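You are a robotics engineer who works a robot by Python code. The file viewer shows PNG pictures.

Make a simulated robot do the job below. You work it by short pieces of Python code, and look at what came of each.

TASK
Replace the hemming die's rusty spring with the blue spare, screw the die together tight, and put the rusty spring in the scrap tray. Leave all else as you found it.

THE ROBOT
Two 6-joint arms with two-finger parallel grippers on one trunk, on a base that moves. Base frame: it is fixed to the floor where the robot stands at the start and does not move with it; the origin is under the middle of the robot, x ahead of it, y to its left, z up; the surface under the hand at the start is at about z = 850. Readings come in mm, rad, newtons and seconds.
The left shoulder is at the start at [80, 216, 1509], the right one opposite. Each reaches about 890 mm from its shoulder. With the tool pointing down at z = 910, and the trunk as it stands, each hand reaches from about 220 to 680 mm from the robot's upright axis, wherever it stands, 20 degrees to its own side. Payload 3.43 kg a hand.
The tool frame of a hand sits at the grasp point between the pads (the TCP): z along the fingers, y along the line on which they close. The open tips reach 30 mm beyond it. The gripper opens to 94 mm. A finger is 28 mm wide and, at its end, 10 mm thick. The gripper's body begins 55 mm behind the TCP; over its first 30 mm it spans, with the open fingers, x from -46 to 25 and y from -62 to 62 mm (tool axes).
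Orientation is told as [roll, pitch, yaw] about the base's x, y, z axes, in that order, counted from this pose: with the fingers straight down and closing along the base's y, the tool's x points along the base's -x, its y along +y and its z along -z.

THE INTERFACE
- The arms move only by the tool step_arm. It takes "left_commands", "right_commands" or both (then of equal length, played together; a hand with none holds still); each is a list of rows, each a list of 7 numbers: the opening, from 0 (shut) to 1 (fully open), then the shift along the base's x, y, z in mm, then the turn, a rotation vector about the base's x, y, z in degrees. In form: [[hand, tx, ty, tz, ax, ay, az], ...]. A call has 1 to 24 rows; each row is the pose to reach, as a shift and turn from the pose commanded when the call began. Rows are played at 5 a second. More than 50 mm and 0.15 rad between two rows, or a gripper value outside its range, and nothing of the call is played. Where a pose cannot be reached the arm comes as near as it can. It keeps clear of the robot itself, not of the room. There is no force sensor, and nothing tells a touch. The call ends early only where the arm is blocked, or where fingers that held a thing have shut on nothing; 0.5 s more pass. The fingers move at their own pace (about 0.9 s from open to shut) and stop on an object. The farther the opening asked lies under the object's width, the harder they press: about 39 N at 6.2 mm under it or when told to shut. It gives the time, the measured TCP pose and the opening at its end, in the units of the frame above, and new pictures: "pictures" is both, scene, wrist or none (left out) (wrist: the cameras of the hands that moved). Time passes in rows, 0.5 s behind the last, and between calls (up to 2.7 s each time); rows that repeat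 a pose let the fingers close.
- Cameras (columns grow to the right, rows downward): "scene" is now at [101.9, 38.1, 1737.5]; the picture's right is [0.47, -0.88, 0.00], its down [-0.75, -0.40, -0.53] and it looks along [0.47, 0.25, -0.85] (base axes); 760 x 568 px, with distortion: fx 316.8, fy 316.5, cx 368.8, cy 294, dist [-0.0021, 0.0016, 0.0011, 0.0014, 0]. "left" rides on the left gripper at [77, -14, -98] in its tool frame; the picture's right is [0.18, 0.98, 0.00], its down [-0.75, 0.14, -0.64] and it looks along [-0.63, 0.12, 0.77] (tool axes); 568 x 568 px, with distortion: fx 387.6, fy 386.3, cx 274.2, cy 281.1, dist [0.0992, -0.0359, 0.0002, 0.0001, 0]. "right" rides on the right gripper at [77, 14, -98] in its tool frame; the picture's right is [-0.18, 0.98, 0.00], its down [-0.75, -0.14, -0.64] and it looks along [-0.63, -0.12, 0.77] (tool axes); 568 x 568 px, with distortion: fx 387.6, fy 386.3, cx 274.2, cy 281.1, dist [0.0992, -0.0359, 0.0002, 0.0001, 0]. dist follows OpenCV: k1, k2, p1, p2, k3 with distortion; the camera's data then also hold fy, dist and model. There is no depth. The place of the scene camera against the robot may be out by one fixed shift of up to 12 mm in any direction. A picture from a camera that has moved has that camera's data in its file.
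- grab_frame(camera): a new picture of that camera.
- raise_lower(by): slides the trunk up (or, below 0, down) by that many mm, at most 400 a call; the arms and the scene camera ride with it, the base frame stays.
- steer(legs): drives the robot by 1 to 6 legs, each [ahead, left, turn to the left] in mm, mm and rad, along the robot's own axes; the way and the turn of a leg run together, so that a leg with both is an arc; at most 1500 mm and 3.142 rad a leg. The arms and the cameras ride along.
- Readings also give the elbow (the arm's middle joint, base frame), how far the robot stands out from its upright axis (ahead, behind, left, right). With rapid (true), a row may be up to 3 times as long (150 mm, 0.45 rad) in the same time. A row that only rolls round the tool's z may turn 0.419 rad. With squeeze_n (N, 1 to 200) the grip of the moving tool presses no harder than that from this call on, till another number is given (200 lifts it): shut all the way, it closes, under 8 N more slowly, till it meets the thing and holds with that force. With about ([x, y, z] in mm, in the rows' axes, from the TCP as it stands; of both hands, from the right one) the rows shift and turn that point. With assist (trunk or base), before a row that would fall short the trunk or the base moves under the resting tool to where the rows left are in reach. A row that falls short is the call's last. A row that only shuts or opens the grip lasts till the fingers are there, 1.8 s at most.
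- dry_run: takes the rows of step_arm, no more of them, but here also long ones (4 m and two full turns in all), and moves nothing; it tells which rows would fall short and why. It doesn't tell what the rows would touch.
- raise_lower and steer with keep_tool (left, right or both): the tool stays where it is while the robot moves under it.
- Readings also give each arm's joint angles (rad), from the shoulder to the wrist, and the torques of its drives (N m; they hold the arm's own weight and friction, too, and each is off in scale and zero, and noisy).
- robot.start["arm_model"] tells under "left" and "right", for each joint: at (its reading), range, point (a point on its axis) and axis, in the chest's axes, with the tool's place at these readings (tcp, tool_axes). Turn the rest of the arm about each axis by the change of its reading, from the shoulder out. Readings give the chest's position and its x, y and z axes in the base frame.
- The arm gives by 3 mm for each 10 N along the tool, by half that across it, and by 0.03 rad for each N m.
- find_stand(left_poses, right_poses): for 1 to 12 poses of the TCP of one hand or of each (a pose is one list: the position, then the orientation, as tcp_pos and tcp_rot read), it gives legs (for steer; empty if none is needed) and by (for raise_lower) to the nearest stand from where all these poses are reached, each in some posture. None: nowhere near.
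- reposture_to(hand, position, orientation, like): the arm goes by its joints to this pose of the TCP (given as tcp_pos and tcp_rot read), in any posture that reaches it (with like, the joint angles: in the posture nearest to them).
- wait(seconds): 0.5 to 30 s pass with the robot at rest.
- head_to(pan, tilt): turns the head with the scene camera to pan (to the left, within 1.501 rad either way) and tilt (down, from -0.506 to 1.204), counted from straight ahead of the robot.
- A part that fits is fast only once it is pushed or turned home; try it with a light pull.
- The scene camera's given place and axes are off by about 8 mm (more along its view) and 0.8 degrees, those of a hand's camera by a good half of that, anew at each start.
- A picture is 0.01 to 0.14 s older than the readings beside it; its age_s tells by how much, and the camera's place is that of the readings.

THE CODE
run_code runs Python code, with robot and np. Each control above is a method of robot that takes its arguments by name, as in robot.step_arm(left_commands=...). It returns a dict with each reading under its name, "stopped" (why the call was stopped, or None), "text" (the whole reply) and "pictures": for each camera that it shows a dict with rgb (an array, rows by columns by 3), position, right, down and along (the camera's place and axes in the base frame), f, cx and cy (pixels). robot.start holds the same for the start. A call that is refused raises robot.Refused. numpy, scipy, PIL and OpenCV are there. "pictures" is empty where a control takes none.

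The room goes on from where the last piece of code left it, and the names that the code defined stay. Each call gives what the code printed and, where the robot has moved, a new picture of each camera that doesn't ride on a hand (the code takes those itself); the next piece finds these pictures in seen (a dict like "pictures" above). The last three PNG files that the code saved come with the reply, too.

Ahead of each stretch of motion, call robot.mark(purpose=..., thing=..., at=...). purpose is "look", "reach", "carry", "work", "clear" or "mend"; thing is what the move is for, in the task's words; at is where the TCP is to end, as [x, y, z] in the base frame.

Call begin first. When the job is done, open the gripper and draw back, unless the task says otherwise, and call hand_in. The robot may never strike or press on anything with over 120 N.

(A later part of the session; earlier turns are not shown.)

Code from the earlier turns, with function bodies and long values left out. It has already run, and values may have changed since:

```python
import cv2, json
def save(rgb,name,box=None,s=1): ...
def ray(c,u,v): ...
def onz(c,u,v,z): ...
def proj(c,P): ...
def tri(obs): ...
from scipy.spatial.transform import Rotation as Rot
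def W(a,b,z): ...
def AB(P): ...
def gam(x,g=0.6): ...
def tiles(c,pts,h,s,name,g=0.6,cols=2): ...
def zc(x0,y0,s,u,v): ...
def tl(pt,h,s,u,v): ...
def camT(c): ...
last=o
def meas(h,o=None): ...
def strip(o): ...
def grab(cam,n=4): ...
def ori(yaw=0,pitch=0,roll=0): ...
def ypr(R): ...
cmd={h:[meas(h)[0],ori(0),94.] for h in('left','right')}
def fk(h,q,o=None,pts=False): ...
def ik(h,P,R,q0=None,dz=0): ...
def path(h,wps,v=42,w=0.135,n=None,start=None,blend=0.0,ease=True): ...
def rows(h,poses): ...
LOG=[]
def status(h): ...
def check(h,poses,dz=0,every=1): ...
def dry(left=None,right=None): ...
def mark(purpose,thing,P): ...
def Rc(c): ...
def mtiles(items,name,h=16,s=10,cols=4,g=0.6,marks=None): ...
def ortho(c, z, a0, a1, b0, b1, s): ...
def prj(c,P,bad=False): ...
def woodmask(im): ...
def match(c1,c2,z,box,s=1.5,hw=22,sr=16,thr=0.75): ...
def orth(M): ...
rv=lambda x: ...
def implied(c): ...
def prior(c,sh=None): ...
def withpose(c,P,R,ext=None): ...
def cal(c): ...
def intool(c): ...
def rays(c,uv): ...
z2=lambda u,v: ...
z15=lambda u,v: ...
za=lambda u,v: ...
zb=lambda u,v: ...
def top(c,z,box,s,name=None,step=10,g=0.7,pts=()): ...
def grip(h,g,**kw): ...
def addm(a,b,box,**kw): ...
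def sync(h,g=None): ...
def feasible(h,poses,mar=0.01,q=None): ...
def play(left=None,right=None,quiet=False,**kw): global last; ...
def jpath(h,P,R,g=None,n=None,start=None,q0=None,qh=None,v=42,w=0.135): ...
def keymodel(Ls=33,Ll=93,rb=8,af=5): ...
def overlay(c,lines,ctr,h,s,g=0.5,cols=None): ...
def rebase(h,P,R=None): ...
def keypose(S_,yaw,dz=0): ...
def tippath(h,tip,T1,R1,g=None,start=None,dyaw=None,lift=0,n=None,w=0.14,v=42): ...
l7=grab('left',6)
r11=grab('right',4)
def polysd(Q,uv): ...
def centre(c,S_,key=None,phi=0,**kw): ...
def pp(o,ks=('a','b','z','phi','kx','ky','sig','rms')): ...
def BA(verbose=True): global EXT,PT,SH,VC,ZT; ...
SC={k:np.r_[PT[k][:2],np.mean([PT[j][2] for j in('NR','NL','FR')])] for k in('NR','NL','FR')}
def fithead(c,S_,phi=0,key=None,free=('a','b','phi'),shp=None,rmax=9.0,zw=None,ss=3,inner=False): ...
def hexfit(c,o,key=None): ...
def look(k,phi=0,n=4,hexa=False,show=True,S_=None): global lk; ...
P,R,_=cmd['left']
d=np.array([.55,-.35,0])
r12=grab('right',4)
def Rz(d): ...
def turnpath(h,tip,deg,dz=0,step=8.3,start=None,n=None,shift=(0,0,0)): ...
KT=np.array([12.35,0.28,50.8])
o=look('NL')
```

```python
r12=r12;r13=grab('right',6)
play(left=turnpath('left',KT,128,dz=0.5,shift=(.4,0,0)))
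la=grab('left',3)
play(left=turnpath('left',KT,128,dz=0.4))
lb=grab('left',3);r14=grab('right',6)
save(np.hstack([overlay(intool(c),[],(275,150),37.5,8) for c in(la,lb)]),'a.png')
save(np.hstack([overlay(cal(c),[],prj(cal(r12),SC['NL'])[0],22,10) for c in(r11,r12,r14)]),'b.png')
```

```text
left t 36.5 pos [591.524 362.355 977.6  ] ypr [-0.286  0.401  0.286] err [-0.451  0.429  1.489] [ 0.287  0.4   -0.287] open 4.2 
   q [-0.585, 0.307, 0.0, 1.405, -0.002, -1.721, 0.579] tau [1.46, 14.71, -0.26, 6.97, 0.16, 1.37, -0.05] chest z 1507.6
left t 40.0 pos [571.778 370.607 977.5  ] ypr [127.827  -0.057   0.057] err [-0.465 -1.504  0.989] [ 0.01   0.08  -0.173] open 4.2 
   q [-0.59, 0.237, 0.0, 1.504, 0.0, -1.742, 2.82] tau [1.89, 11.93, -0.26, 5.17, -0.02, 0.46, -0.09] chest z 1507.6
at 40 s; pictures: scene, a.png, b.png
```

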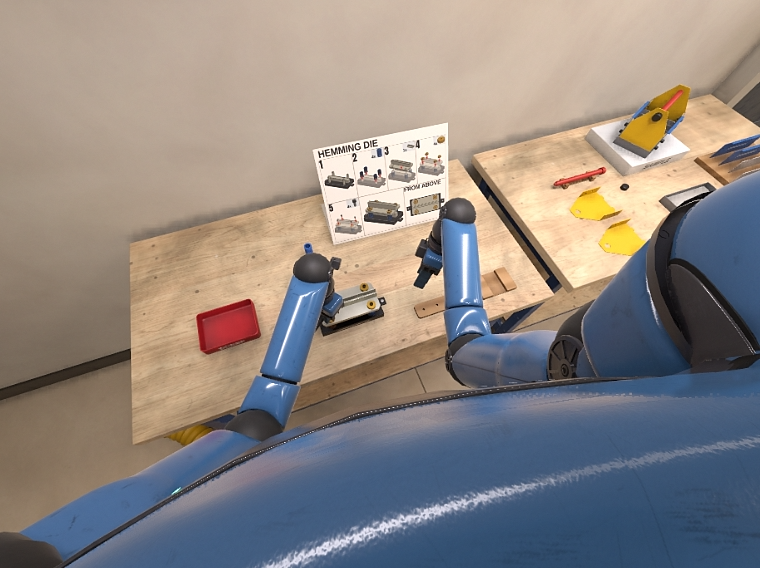

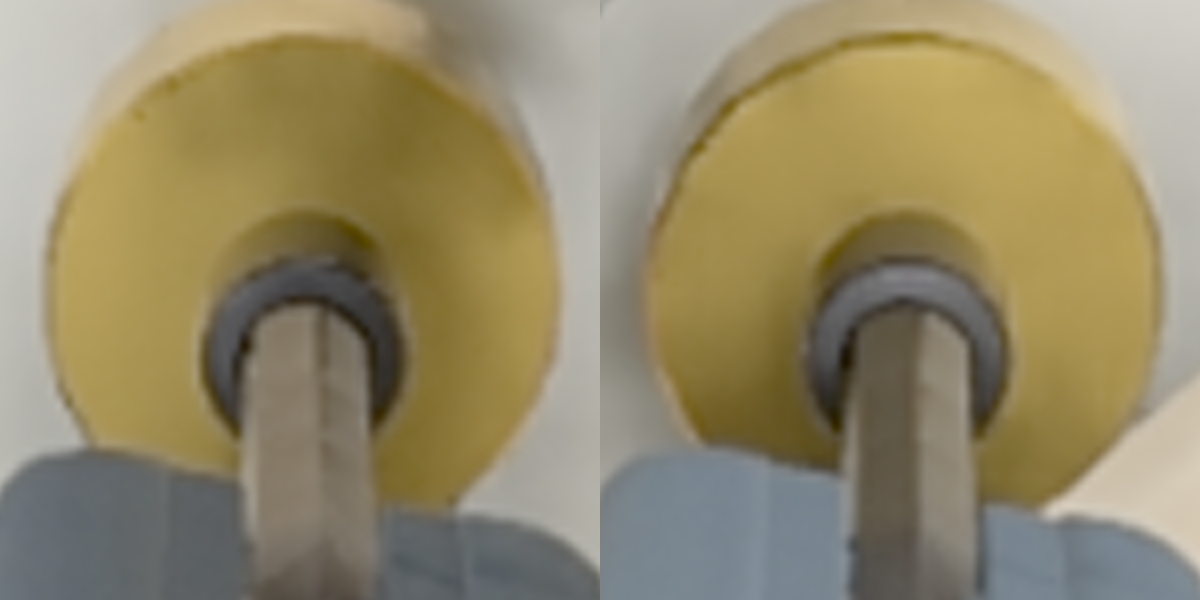

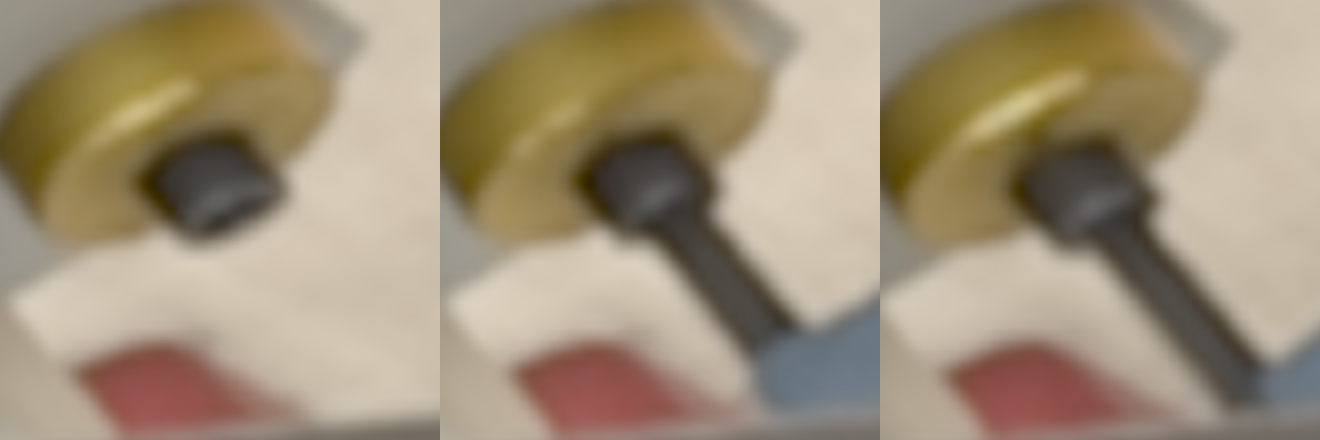

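```python
def tipcmd(h='left',tip=None): return cmd[h][0]+cmd[h][1]@(KT if tip is None else tip)
def eased(n):
    wt=np.ones(n)
    if n>3: wt[0]=wt[-1]=.5
    return np.cumsum(wt)/wt.sum()
YAW={'left':128.}
def keyrows(T0,y0,T1,y1,step=22,n=None):
    n=n or int(np.ceil(max(abs(y1-y0)/step,np.linalg.norm(T1-T0)/35)))+1
    return [(*keypose(T0+(T1-T0)*t,y0+(y1-y0)*t),0) for t in eased(n)]
T0=tipcmd();print(T0)
HZ={k:SC[k][2] for k in SC};HZ['NL']+=0.84
T1=np.r_[579.3,362.1,HZ['NL']+19]
ps=[(*keypose(T0,128,z),0) for z in (3,7)]+keyrows(T0+[0,0,7],128,T1,-177)
mark('work','screw',ps[-1][0])
try:
    play(left=ps)
    o=look('NL',hexa=True,S_=np.r_[SC['NL'][:2],HZ['NL']],n=8)
    top(o['c'],HZ['NL'],(o['S'][0]-8,o['S'][0]+8,o['S'][1]-8,o['S'][1]+8),30,'b.png',step=100,g=0.45)
except robot.Refused as e: print('refused',e)
```

```text
[579.626 362.206 925.711]
refused row 3 steps farther than a row can; nothing moved
at 40 s; pictures: scene
```

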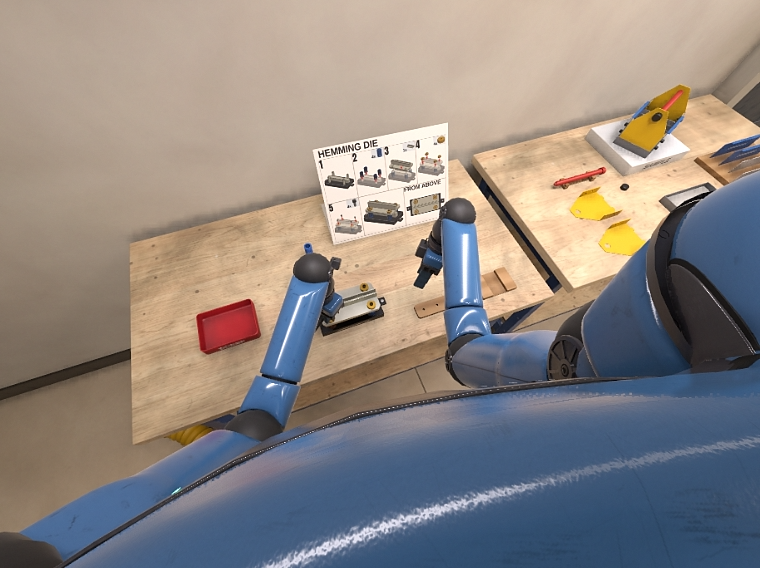

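```python
def rollrows(P,y0,y1,g=0,step=23.5):
    n=int(np.ceil(abs(y1-y0)/step))+1
    return [(P,ori(y0+(y1-y0)*t),g) for t in eased(n)]
def rewind(k,yaw,hover=19):
    """lift the key out, go over screw k and roll the wrist to yaw"""
    y0=YAW['left'];P0,Ra,_=cmd['left'];P1,R1=keypose(np.r_[AIM[k],HZ[k]+hover],yaw)
    far=np.linalg.norm(P1[:2]-P0[:2])>30
    ps=[(P0+[0,0,z],Ra,0) for z in((3,9,18) if far else (3,9))]
    ps+=path('left',[(P1,Ra,0)],start=ps[-1],v=35 if far else 12,ease=far)+rollrows(P1,y0,yaw)
    mark('reach' if far else 'work','screw',P1)
    play(left=ps,quiet=True);YAW['left']=yaw
AIM={k:SC[k][:2].copy() for k in SC}
rewind('NL',-177);status('left')
o=look('NL',hexa=True,S_=np.r_[SC['NL'][:2],HZ['NL']],n=8)
top(o['c'],HZ['NL'],(o['S'][0]-8,o['S'][0]+8,o['S'][1]-8,o['S'][1]+8),30,'b.png',step=100,g=0.45)
r15=grab('right',6)
for c in (r11,r15): pp(fithead(VC['r11']|{'rgb':c['rgb']},SC['NL'],0,free=('a','z','sig'),rmax=8))
```

```text
left t 44.1 pos [568.146 360.036 999.6  ] ypr [-177.112    0.115    0.   ] err [ 1.195 -1.601  0.012] [ 0.006 -0.114 -0.112] open 4.2 
   q [-0.618, 0.248, 0.0, 1.559, -0.002, -1.806, -2.475] tau [2.26, 12.5, -0.52, 6.35, 0.04, -0.02, -0.16] chest z 1508.6
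NL S [578.763 362.162 929.788] key 13.43 0.21 socket-tip [ -2.858   1.431 -18.665] rms 9.3 (-16.6, 0.02, 6.01)
{'a': 579.15, 'b': 362.0, 'z': 927.16, 'phi': 0.0, 'kx': 0.0, 'ky': 0.0, 'sig': 0.82, 'rms': 3.76}
{'a': 579.26, 'b': 362.0, 'z': 927.3, 'phi': 0.0, 'kx': 0.0, 'ky': 0.0, 'sig': 1.0, 'rms': 3.79}
at 44 s; pictures: scene, a.png, b.png
```

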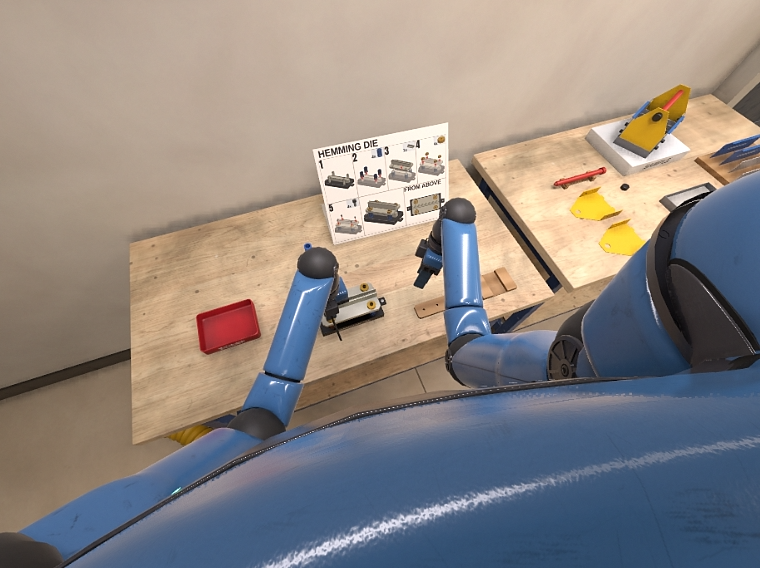

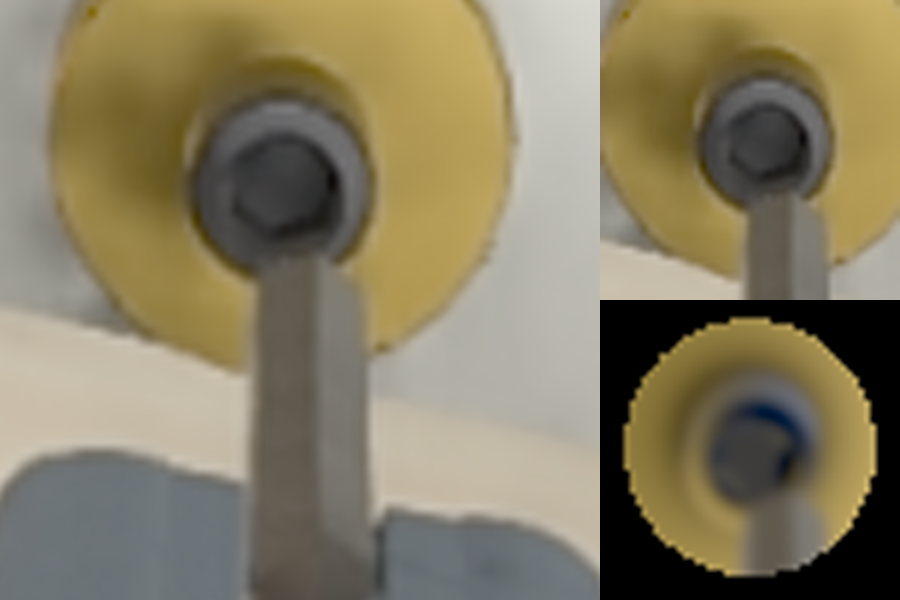

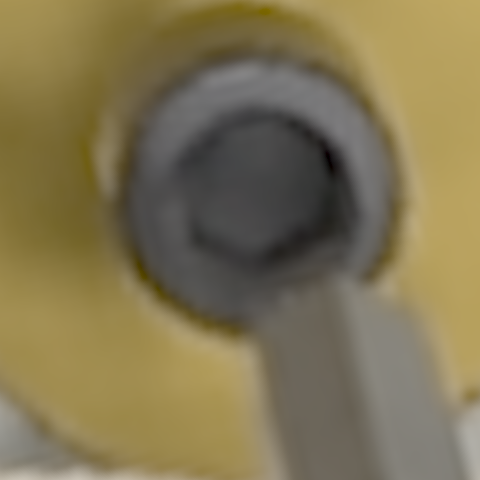

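```python
def coarse(c,S_,key=True,rng=4.0):
    s=8;L=12;im,uv=ortho(c,S_[2],S_[0]-L,S_[0]+L,S_[1]-L,S_[1]+L,s)
    gray=np.clip((im[...,2]+3)/(im[...,0]+3),0.3,1.0);w=np.ones_like(gray)
    if key:
        ct=intool(c);ka=np.radians(60*np.arange(6));Q=np.r_[tuple(prj(ct,np.c_[KT[0]+3.3*np.cos(ka),KT[1]+3.3*np.sin(ka),np.full(6,z)]) for z in(KT[2],KT[2]-30))]
        hull=cv2.convexHull(Q.astype(np.float32),returnPoints=False).ravel();w=(polysd(Q[hull],uv.reshape(-1,2))>0).reshape(gray.shape).astype(np.float32)
        Dt=rays(ct,uv.reshape(-1,2));w*=(ct['position'][0]+Dt[:,0]/Dt[:,2]*(27.5-ct['position'][2])>16.2).reshape(gray.shape)
    y,x=np.mgrid[-6*s:6*s+1,-6*s:6*s+1]/s;r_=np.hypot(x,y);ki=((r_>3.6)&(r_<4.6)).astype(np.float32);ko=((r_>4.8)&(r_<5.8)).astype(np.float32)
    F=lambda a,k:cv2.filter2D(a.astype(np.float32),-1,k)
    sc_=F(gray*w,ki)/(F(w,ki)+1)-F(gray*w,ko)/(F(w,ko)+1)
    yy,xx=np.mgrid[:gray.shape[0],:gray.shape[1]];sc_[np.hypot(yy/s-L,xx/s-L)>rng]=-1
    j,i=np.unravel_index(sc_.argmax(),sc_.shape);return np.array([S_[0]+L-j/s,S_[1]+L-i/s,S_[2]]),sc_[j,i]
def centre(c,S_,key=None,phi=0,**kw):
    S2,q=coarse(c,S_,key is not None);kw.setdefault('rmax',7)
    o=fithead(c,S2,phi,key,free=('a','b'),shp=dict(sig=.5 if c['name']=='left' else .8),**kw);o['S']=np.array([o['a'],o['b'],S_[2]]);o['q']=q;o['dc']=(o['S']-S2)[:2];return o
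def look(k,phi=0,n=4,hexa=False,show=True,c=None):
    global lk
    c=c or cal(grab('left',n));S_=np.r_[SC[k][:2],HZ[k]];o=centre(c,S_,KT,phi);o['c']=c
    o['tip']=c['P']+c['R']@KT;o['d']=o['S']-o['tip']
    if hexa:o['hex']=hexfit(c,o,KT)
    print(k,'S',o['S'],'socket-tip',o['d'],'rms',round(o['rms'],1),'q',round(float(o['q']),2),o['dc'],o.get('hex',''),'tip-cmd',o['tip']-tipcmd())
    if show: save(np.hstack([overlay(intool(c),[],(275,150),37.5,8),np.vstack([o['im'][:,:300],o['im'][:,300:]]),top(c,HZ[k],(o['S'][0]-7.5,o['S'][0]+7.51,o['S'][1]-7.5,o['S'][1]+7.51),40,step=1000,g=0.45)]),'a.png')
    lk=o;return o
o=look('NL',hexa=True,c=o['c'])
HZ0=dict(HZ);HZ['NL']=SC['NL'][2];look('NL',hexa=True,c=VC['l7'],show=False);HZ.update(HZ0)
save(np.hstack([overlay(cal(c),[],prj(cal(r12),SC['NL'])[0],15,20) for c in(r11,r15)]),'b.png')
```

```text
NL S [580.242 361.448 929.788] socket-tip [ -0.302   0.839 -18.662] rms 8.1 q 0.44 [-0.056 -0.056] (0.6, 0.04, 3.06) tip-cmd [ 1.246 -1.395 -0.338]
NL S [579.195 362.033 928.948] socket-tip [ -3.691   0.622 -21.09 ] rms 6.8 q 0.45 [0.147 0.029] (3.1, 0.08, 2.58) tip-cmd [ 3.588 -0.593  1.25 ]
at 44 s; pictures: a.png, b.png
```

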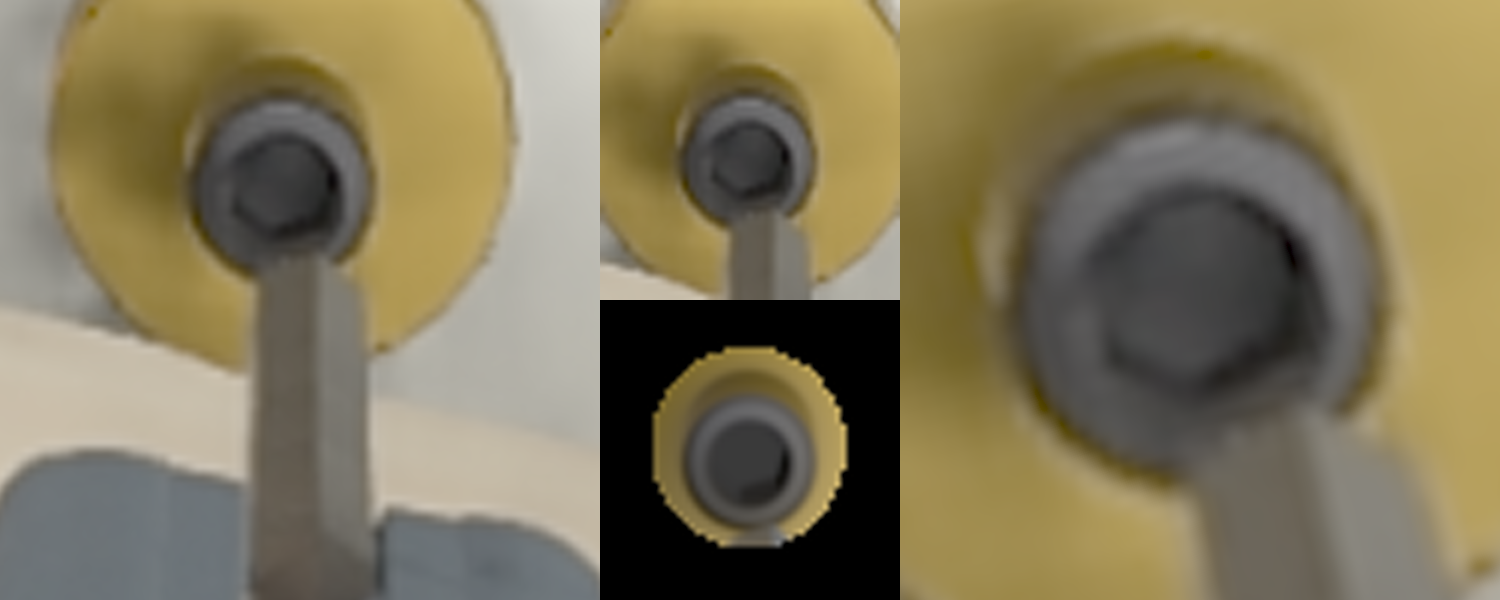

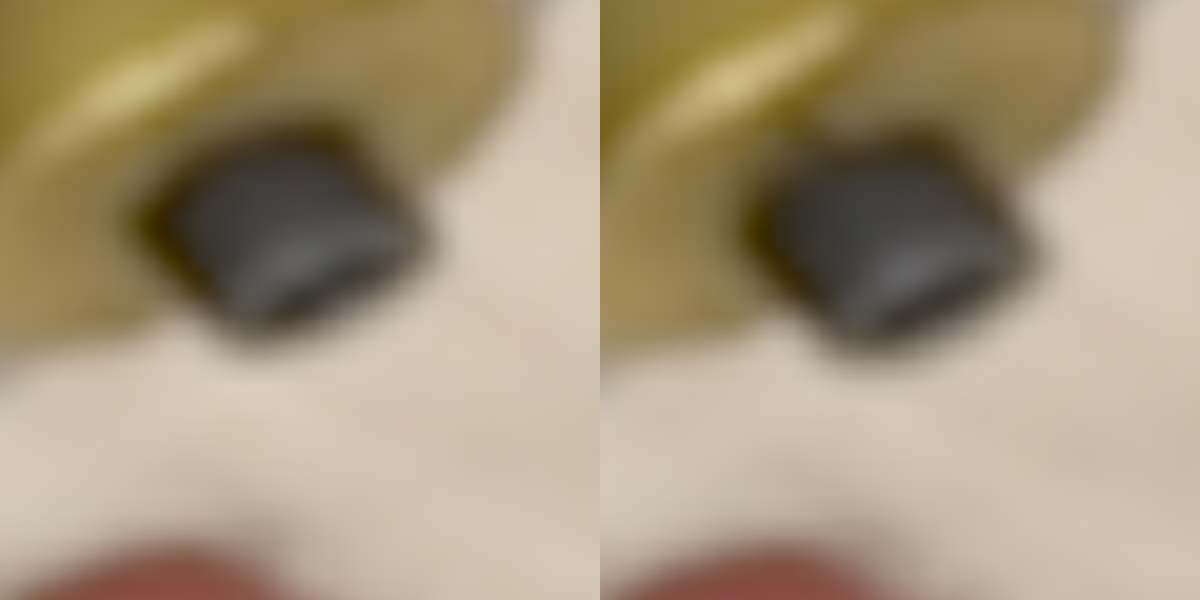

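```python
def lower(k,yaw,dxy=(0,0),gap=2.0):
    T=tipcmd();T1=np.r_[T[:2]+dxy,HZ[k]+gap]
    play(left=path('left',[(*keypose(T1,yaw),0)],v=9),quiet=True);YAW['left']=yaw
def seat(k,depth=3.8,**kw):
    o=look(k,YAW['left'],**kw);assert o['q']>0.2 and np.linalg.norm(o['d'][:2])<2.5
    t0=np.array(last['left_joint torques']);z0=o['c']['P'][2]
    T=tipcmd();d=np.r_[o['d'][:2],0];tot=T[2]-(HZ[k]-depth)
    mark('work','screw',cmd['left'][0]+d-[0,0,tot])
    play(left=[(*keypose(T+d,YAW['left'],-tot*f),0) for f in (.12,.4,.72,1)],quiet=True)
    o=look(k,YAW['left'],**kw);dt=np.array(last['left_joint torques'])-t0
    ct=intool(o['c']);uv=prj(o['c'],o['S'])[0];X=onz(ct,*uv,47.5)
    print('  seat: dtau',dt,'dz',round(o['c']['P'][2]-z0,2),'of',round(-tot,2),'head in tool at full depth',X[:2]-KT[:2])
    return dt[3]>-3.0 and abs(X[0]-KT[0])<0.7 and abs(X[1]-KT[1])<0.6
PITCH=1.0
def stroke(k,y1,back=7,step=8.4,**kw):
    y0=YAW['left'];dz=(y1-y0-np.sign(y1-y0)*back)/360*PITCH;T=tipcmd();n=int(np.ceil(abs(y1-y0)/step))+1
    T1=np.r_[AIM[k],T[2]+dz];ps=[]
    for t in eased(n):
        u=min(1,t*abs(y1-y0)/40);ps.append((*keypose(np.r_[T[:2]+(T1-T)[:2]*u,T[2]+dz*t],y0+(y1-y0)*t),0))
    mark('work','screw',ps[-1][0]);play(left=ps,**kw);YAW['left']=y1;HZ[k]+=dz
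AIM['NL']=np.array([579.3,362.3])
lower('NL',-179,o['d'][:2])
ok=seat('NL');print(ok)
if ok:
    stroke('NL',128);r16=grab('right',6);lb=grab('left',3)
    save(np.hstack([overlay(cal(c),[],prj(cal(r12),SC['NL'])[0],22,10) for c in(r12,r14,r16)]),'b.png')
```

```text
NL S [579.163 360.996 929.788] socket-tip [-0.603 -0.204 -2.408] rms 5.3 q 0.4 [ 0.115 -0.133]  tip-cmd [ 0.77  -1.643  0.408]
NL S [579.643 362.575 929.788] socket-tip [ 0.481 -0.12  -0.083] rms 5.4 q 0.43 [ 0.095 -0.178]  tip-cmd [0.769 0.056 3.883]
  seat: dtau [ 0.11 -1.97 -0.06 -1.45 -0.22  0.56  0.01] dz -2.33 of -5.8 head in tool at full depth [ 1.789 -0.157]
False
at 46 s; pictures: scene, a.png
```

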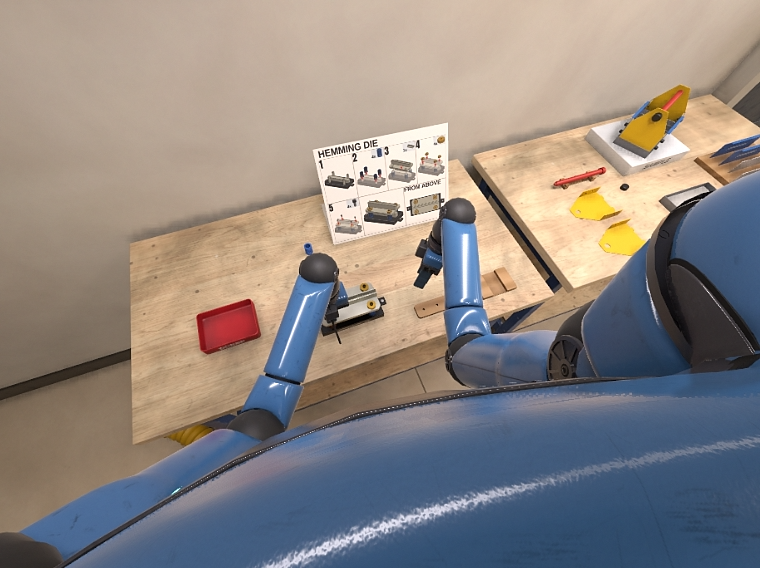

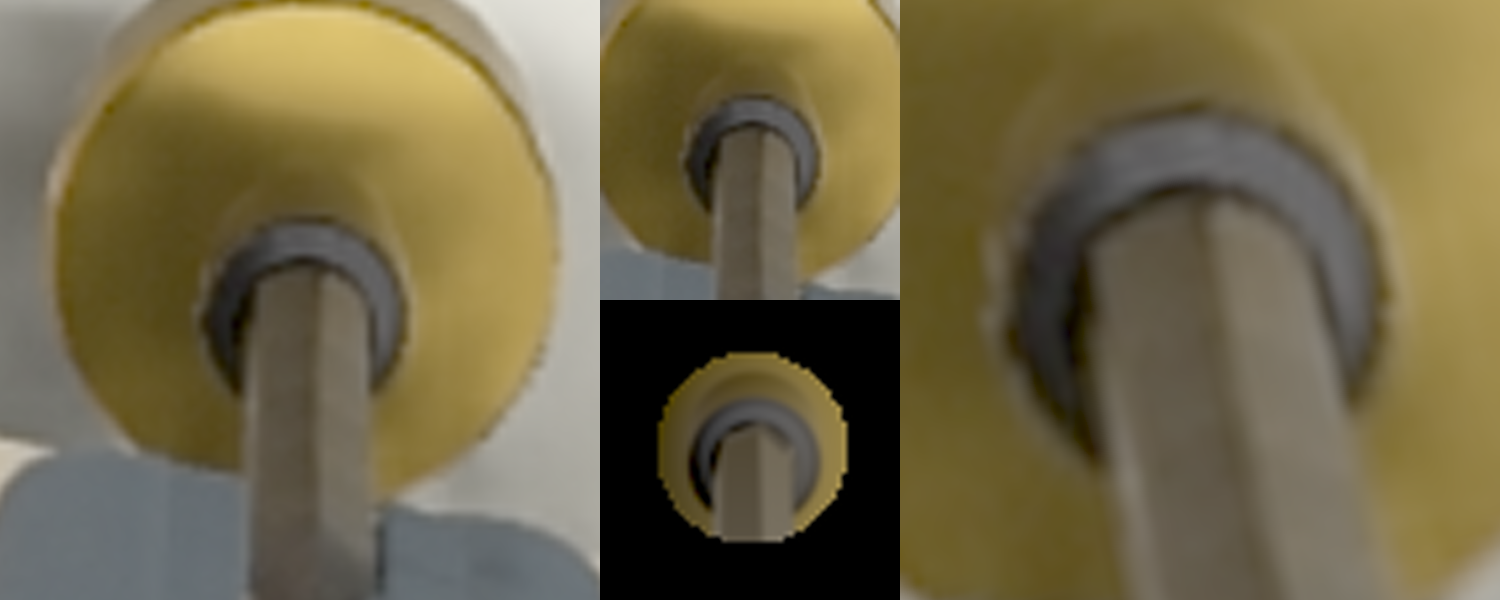

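```python
def seated(k,**kw):
    o=look(k,YAW['left'],**kw);ct=intool(o['c']);X=onz(ct,*prj(o['c'],o['S'])[0],47.5)
    print('  head in tool at full depth',X[:2]-KT[:2],'tau',last['left_joint torques']);o['X']=X[:2]-KT[:2];return o
for c in (la,lb): seated('NL',c=cal(c),show=False)
T=tipcmd()
play(left=[(*keypose(T+[dx,0,dz],y),0) for dx,dz,y in [(.4,1,-178),(.7,1,-176),(.7,0,-174)]]);YAW['left']=-174
o=seated('NL')
```

```text
NL S [579.091 362.272 929.788] socket-tip [-0.038 -0.085  3.291] rms 6.2 q 0.37 [ 0.043 -0.232]  tip-cmd [ 0.736 -0.282  0.509]
  head in tool at full depth [ 0.064 -0.071] tau [2.09, 10.59, -0.36, 4.67, -0.2, 0.73, -0.09]
NL S [579.152 360.896 929.788] socket-tip [-0.077 -0.19   3.014] rms 6.6 q 0.45 [ 0.104 -0.233]  tip-cmd [ 0.836 -1.554  0.786]
  head in tool at full depth [0.218 0.151] tau [2.09, 10.59, -0.36, 4.67, -0.2, 0.73, -0.09]
left t 46.8 pos [565.759 360.856 977.9  ] ypr [-174.19    -0.057   -0.115] err [-1.022 -0.77   1.112] [ 0.108  0.069 -0.19 ] open 4.2 
   q [-0.618, 0.244, 0.0, 1.496, 0.0, -1.74, -2.423] tau [2.15, 12.53, -0.36, 5.27, -0.31, 0.66, -0.11] chest z 1507.8
NL S [579.878 362.549 929.788] socket-tip [0.907 0.152 3.024] rms 6.3 q 0.44 [ 0.33  -0.204]  tip-cmd [-0.121 -0.241  0.776]
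  head in tool at full depth [ 1.028 -0.087] tau [2.15, 12.53, -0.36, 5.27, -0.31, 0.66, -0.11]
at 47 s; pictures: scene, a.png
```

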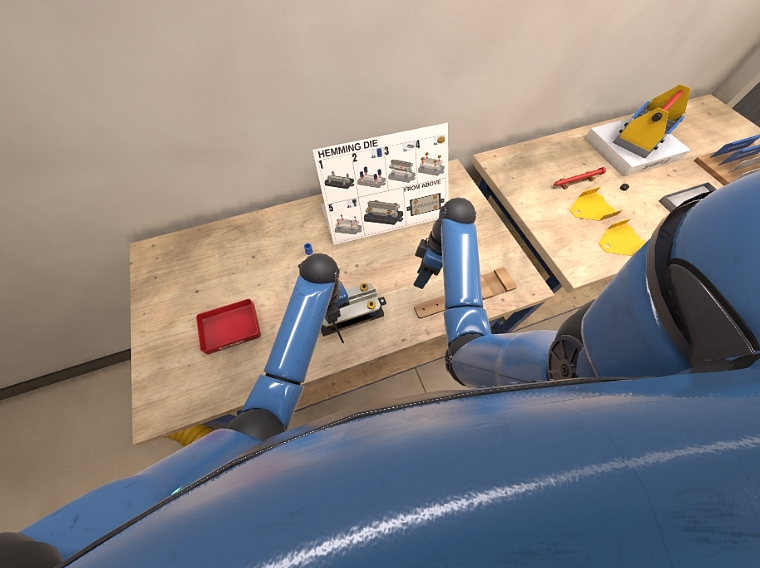

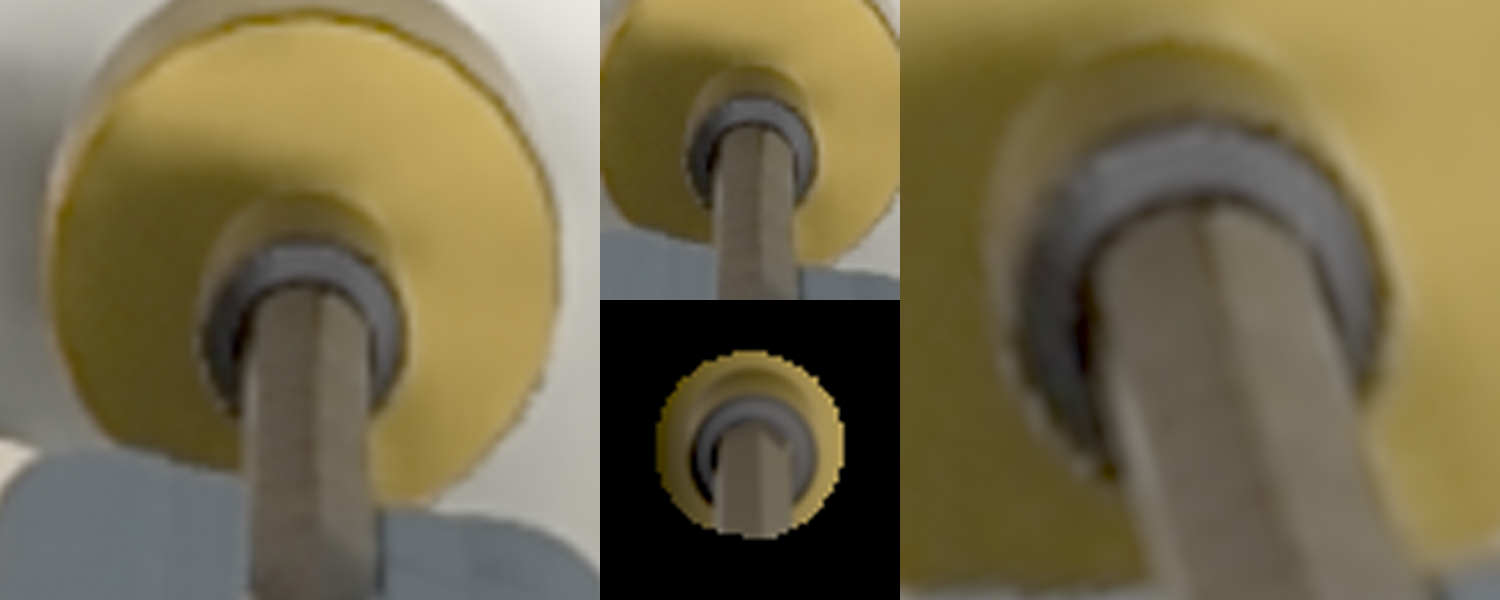

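```python
r16=grab('right',6)
save(np.hstack([overlay(cal(c),[],prj(cal(r12),SC['NL']+[0,0,8])[0],22,14) for c in(r12,r16)]),'b.png')
for o_,c_ in LOG[-14:]:
    P,R=meas('left',o_);Pf,Rf=fk('left',o_['left_joint angles'],o_);Tc=c_['left'][0]+c_['left'][1]@KT
    print(o_['time_s'],round(ypr(R)[0]),'cmd',Tc,'read',P+R@KT-Tc,'fk',Pf+Rf@KT-Tc,o_['left_joint torques'],o_['chest position'][2])
```

```text
20.3 0 cmd [547.039 397.519 983.602] read [ 0.858 -0.399 -0.076] fk [ 0.055 -2.002  1.046] [1.93, 8.63, -0.52, 6.12, 0.89, 0.22, -0.12] 1508.7
25.6 -147 cmd [576.354 369.548 957.984] read [ 2.54  -1.13   0.315] fk [ 0.87  -1.61   1.314] [1.66, 11.91, -0.43, 5.9, 0.16, 0.08, -0.07] 1508.7
27.0 -180 cmd [582.35 361.92 948.9 ] read [-0.189 -0.3    0.638] fk [-0.04  -1.532  1.698] [1.76, 12.48, -0.52, 6.01, 0.03, 0.17, -0.08] 1508.7
28.0 -180 cmd [578.676 362.556 929.811] read [ 0.544 -0.392  0.028] fk [-0.714 -1.436  0.843] [2.11, 11.97, -0.39, 6.46, 0.03, 0.13, -0.13] 1508.7
29.4 -180 cmd [579.226 362.206 924.811] read [ 0.905 -1.146  0.228] fk [-0.716 -1.605  1.97 ] [1.94, 11.53, -0.55, 4.74, -0.09, 0.48, -0.13] 1508.8
30.5 -168 cmd [579.226 362.206 924.811] read [ 0.795 -1.418  1.001] fk [ 1.127 -0.242  0.567] [1.69, 12.11, -0.38, 5.07, 0.05, 0.51, -0.09] 1507.6
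31.6 -153 cmd [579.226 362.206 924.811] read [0.152 0.032 1.652] fk [ 1.28  -0.492  0.721] [1.34, 12.56, -0.41, 5.25, 0.11, 0.58, -0.1] 1507.6
32.9 -128 cmd [579.226 362.206 924.811] read [1.587 0.045 1.151] fk [ 1.753 -0.122  1.205] [0.59, 11.15, -0.49, 5.3, 0.5, 0.19, -0.07] 1507.6
36.5 0 cmd [579.626 362.206 925.311] read [-0.804  0.746  1.579] fk [0.219 0.339 0.715] [1.46, 14.71, -0.26, 6.97, 0.16, 1.37, -0.05] 1507.6
40.0 128 cmd [579.626 362.206 925.711] read [-0.566 -1.517  0.977] fk [ 0.011 -0.268  0.245] [1.89, 11.93, -0.26, 5.17, -0.02, 0.46, -0.09] 1507.6
44.1 -177 cmd [579.298 362.003 948.788] read [ 1.298 -1.62   0.037] fk [ 1.106 -1.207  0.257] [2.26, 12.5, -0.52, 6.35, 0.04, -0.02, -0.16] 1508.6
45.0 -179 cmd [578.996 362.843 931.788] read [ 0.397 -1.873  0.199] fk [ 1.866 -0.516  0.123] [1.98, 12.56, -0.3, 6.12, 0.02, 0.17, -0.1] 1508.6
46.0 -179 cmd [578.393 362.639 925.988] read [ 1.399 -0.517  2.7  ] fk [ 0.021 -0.431  2.962] [2.09, 10.59, -0.36, 4.67, -0.2, 0.73, -0.09] 1507.8
46.8 -174 cmd [579.093 362.639 925.988] read [-1.08  -0.715  1.099] fk [-0.651 -1.159  0.852] [2.15, 12.53, -0.36, 5.27, -0.31, 0.66, -0.11] 1507.8
at 47 s; pictures: b.png
```

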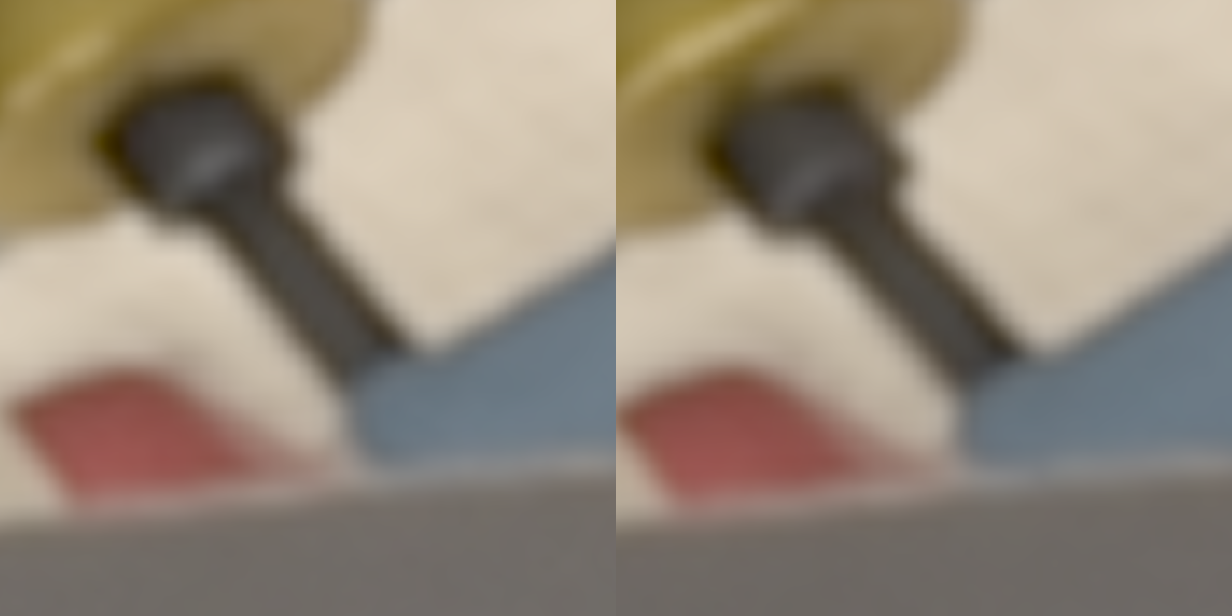

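```python
AIM['NL']=np.array([579.1,362.45])
stroke('NL',130,back=2);r17=grab('right',6);o=seated('NL')
save(np.hstack([overlay(cal(c),[],prj(cal(r12),SC['NL'])[0],22,10) for c in(r12,r14,r17)]),'b.png')
```

```text
left t 55.2 pos [571.499 371.67  979.3  ] ypr [129.947  -0.286  -0.401] err [ 0.122 -0.42   1.673] [ 0.477 -0.123 -0.054] open 4.2 
   q [-0.595, 0.237, 0.0, 1.508, -0.009, -1.749, 2.864] tau [0.94, 11.99, -0.32, 5.7, 0.56, 0.77, -0.09] chest z 1507.9
NL S [580.385 362.253 930.627] socket-tip [ 0.476 -0.718  2.479] rms 6.9 q 0.5 [ 0.087 -0.25 ]  tip-cmd [0.809 0.521 1.321]
  head in tool at full depth [1.165 0.009] tau [0.94, 11.99, -0.32, 5.7, 0.56, 0.77, -0.09]
at 55 s; pictures: scene, a.png, b.png
```

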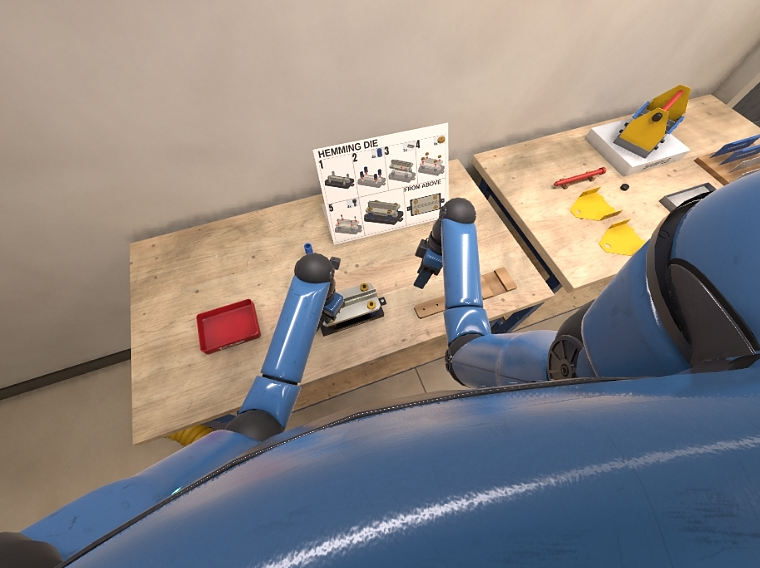

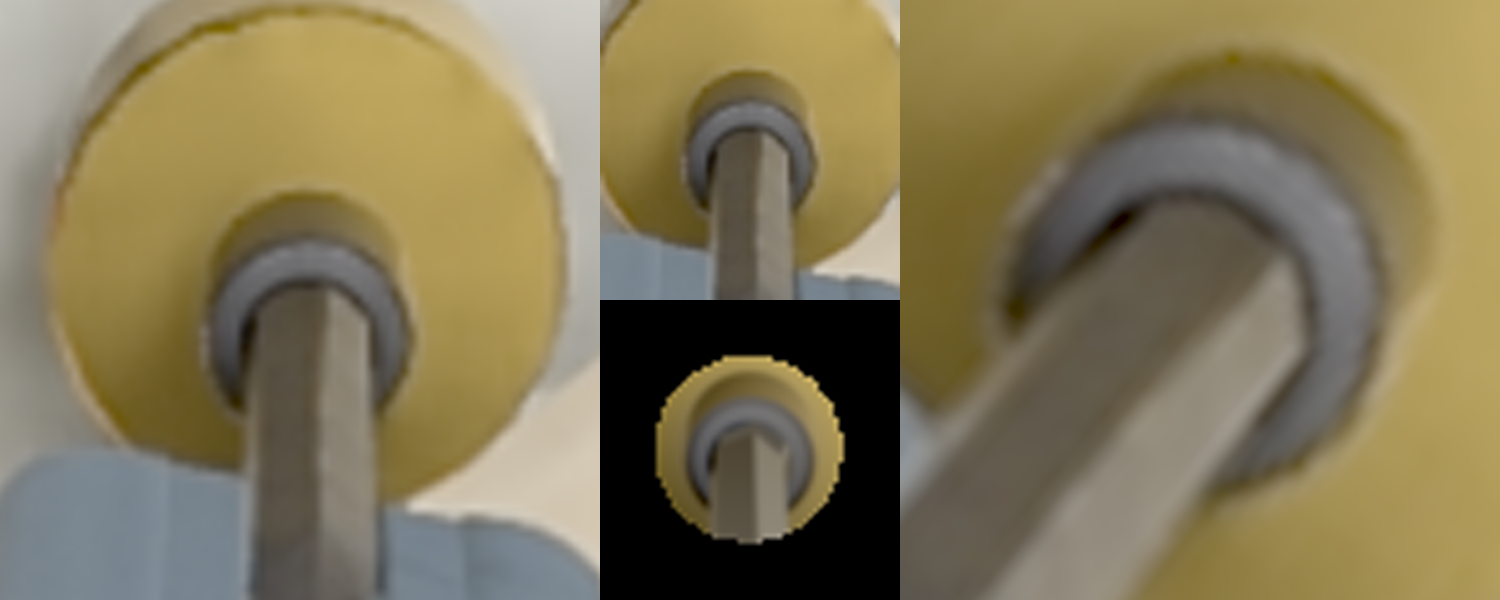

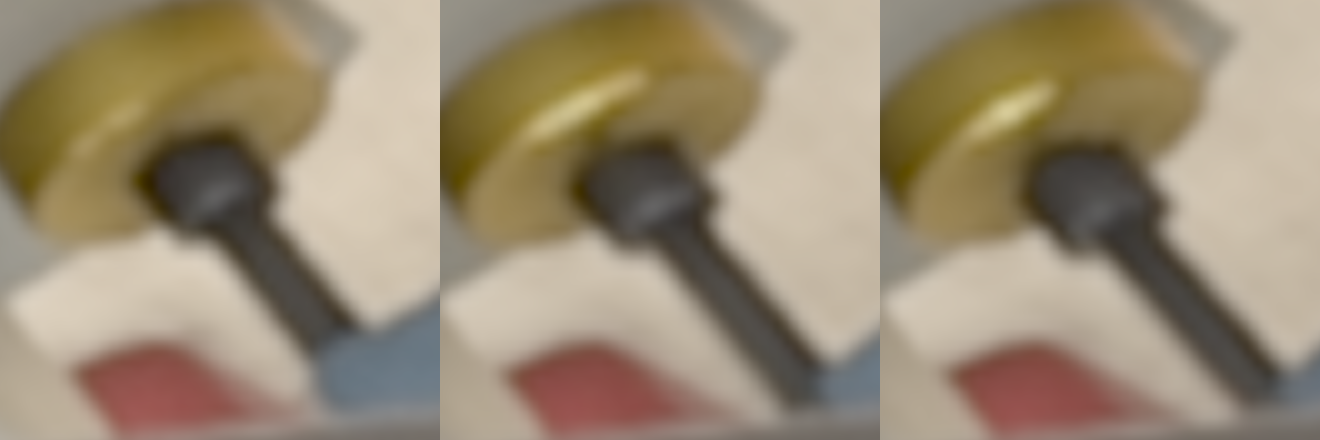

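```python
rewind('NL',-176,hover=16);status('left')
o=look('NL',hexa=True,n=6)
def keyfit(o,kz=None):
    q=fithead(o['c'],o['S'],0,KT,free=('kx','ky'),shp=dict(sig=.5),rmax=10.5);return q
q=keyfit(o);pp(q)
r18=grab('right',6)
KL=KT-[0,0,33]
save(np.hstack([overlay(intool(c),[L+KL for L in keymodel()[6:7]],(275,180),50,7) for c in(l7,o['c'])]),'b.png')
save(np.hstack([overlay(cal(c),[],prj(cal(r12),SC['NL'])[0],15,15) for c in(r11,r15,r18)]),'c.png')
```

```text
left t 59.5 pos [567.927 362.047 998.5  ] ypr [-175.966    0.115   -0.344] err [1.167 0.179 1.073] [ 0.351 -0.09   0.034] open 4.2 
   q [-0.618, 0.25, 0.0, 1.553, -0.003, -1.806, -2.456] tau [2.42, 12.58, -0.51, 5.75, 0.02, -0.03, -0.12] chest z 1507.9
NL S [579.907 362.916 930.627] socket-tip [ -0.51    0.    -16.843] rms 7.8 q 0.46 [-0.016 -0.212] (-0.2, 0.11, 4.95) tip-cmd [1.317 0.466 0.843]
{'a': 579.91, 'b': 362.92, 'z': 930.63, 'phi': 0.0, 'kx': 13.38, 'ky': 0.12, 'sig': 0.5, 'rms': 9.95}
at 59 s; pictures: scene, a.png, b.png, c.png
```

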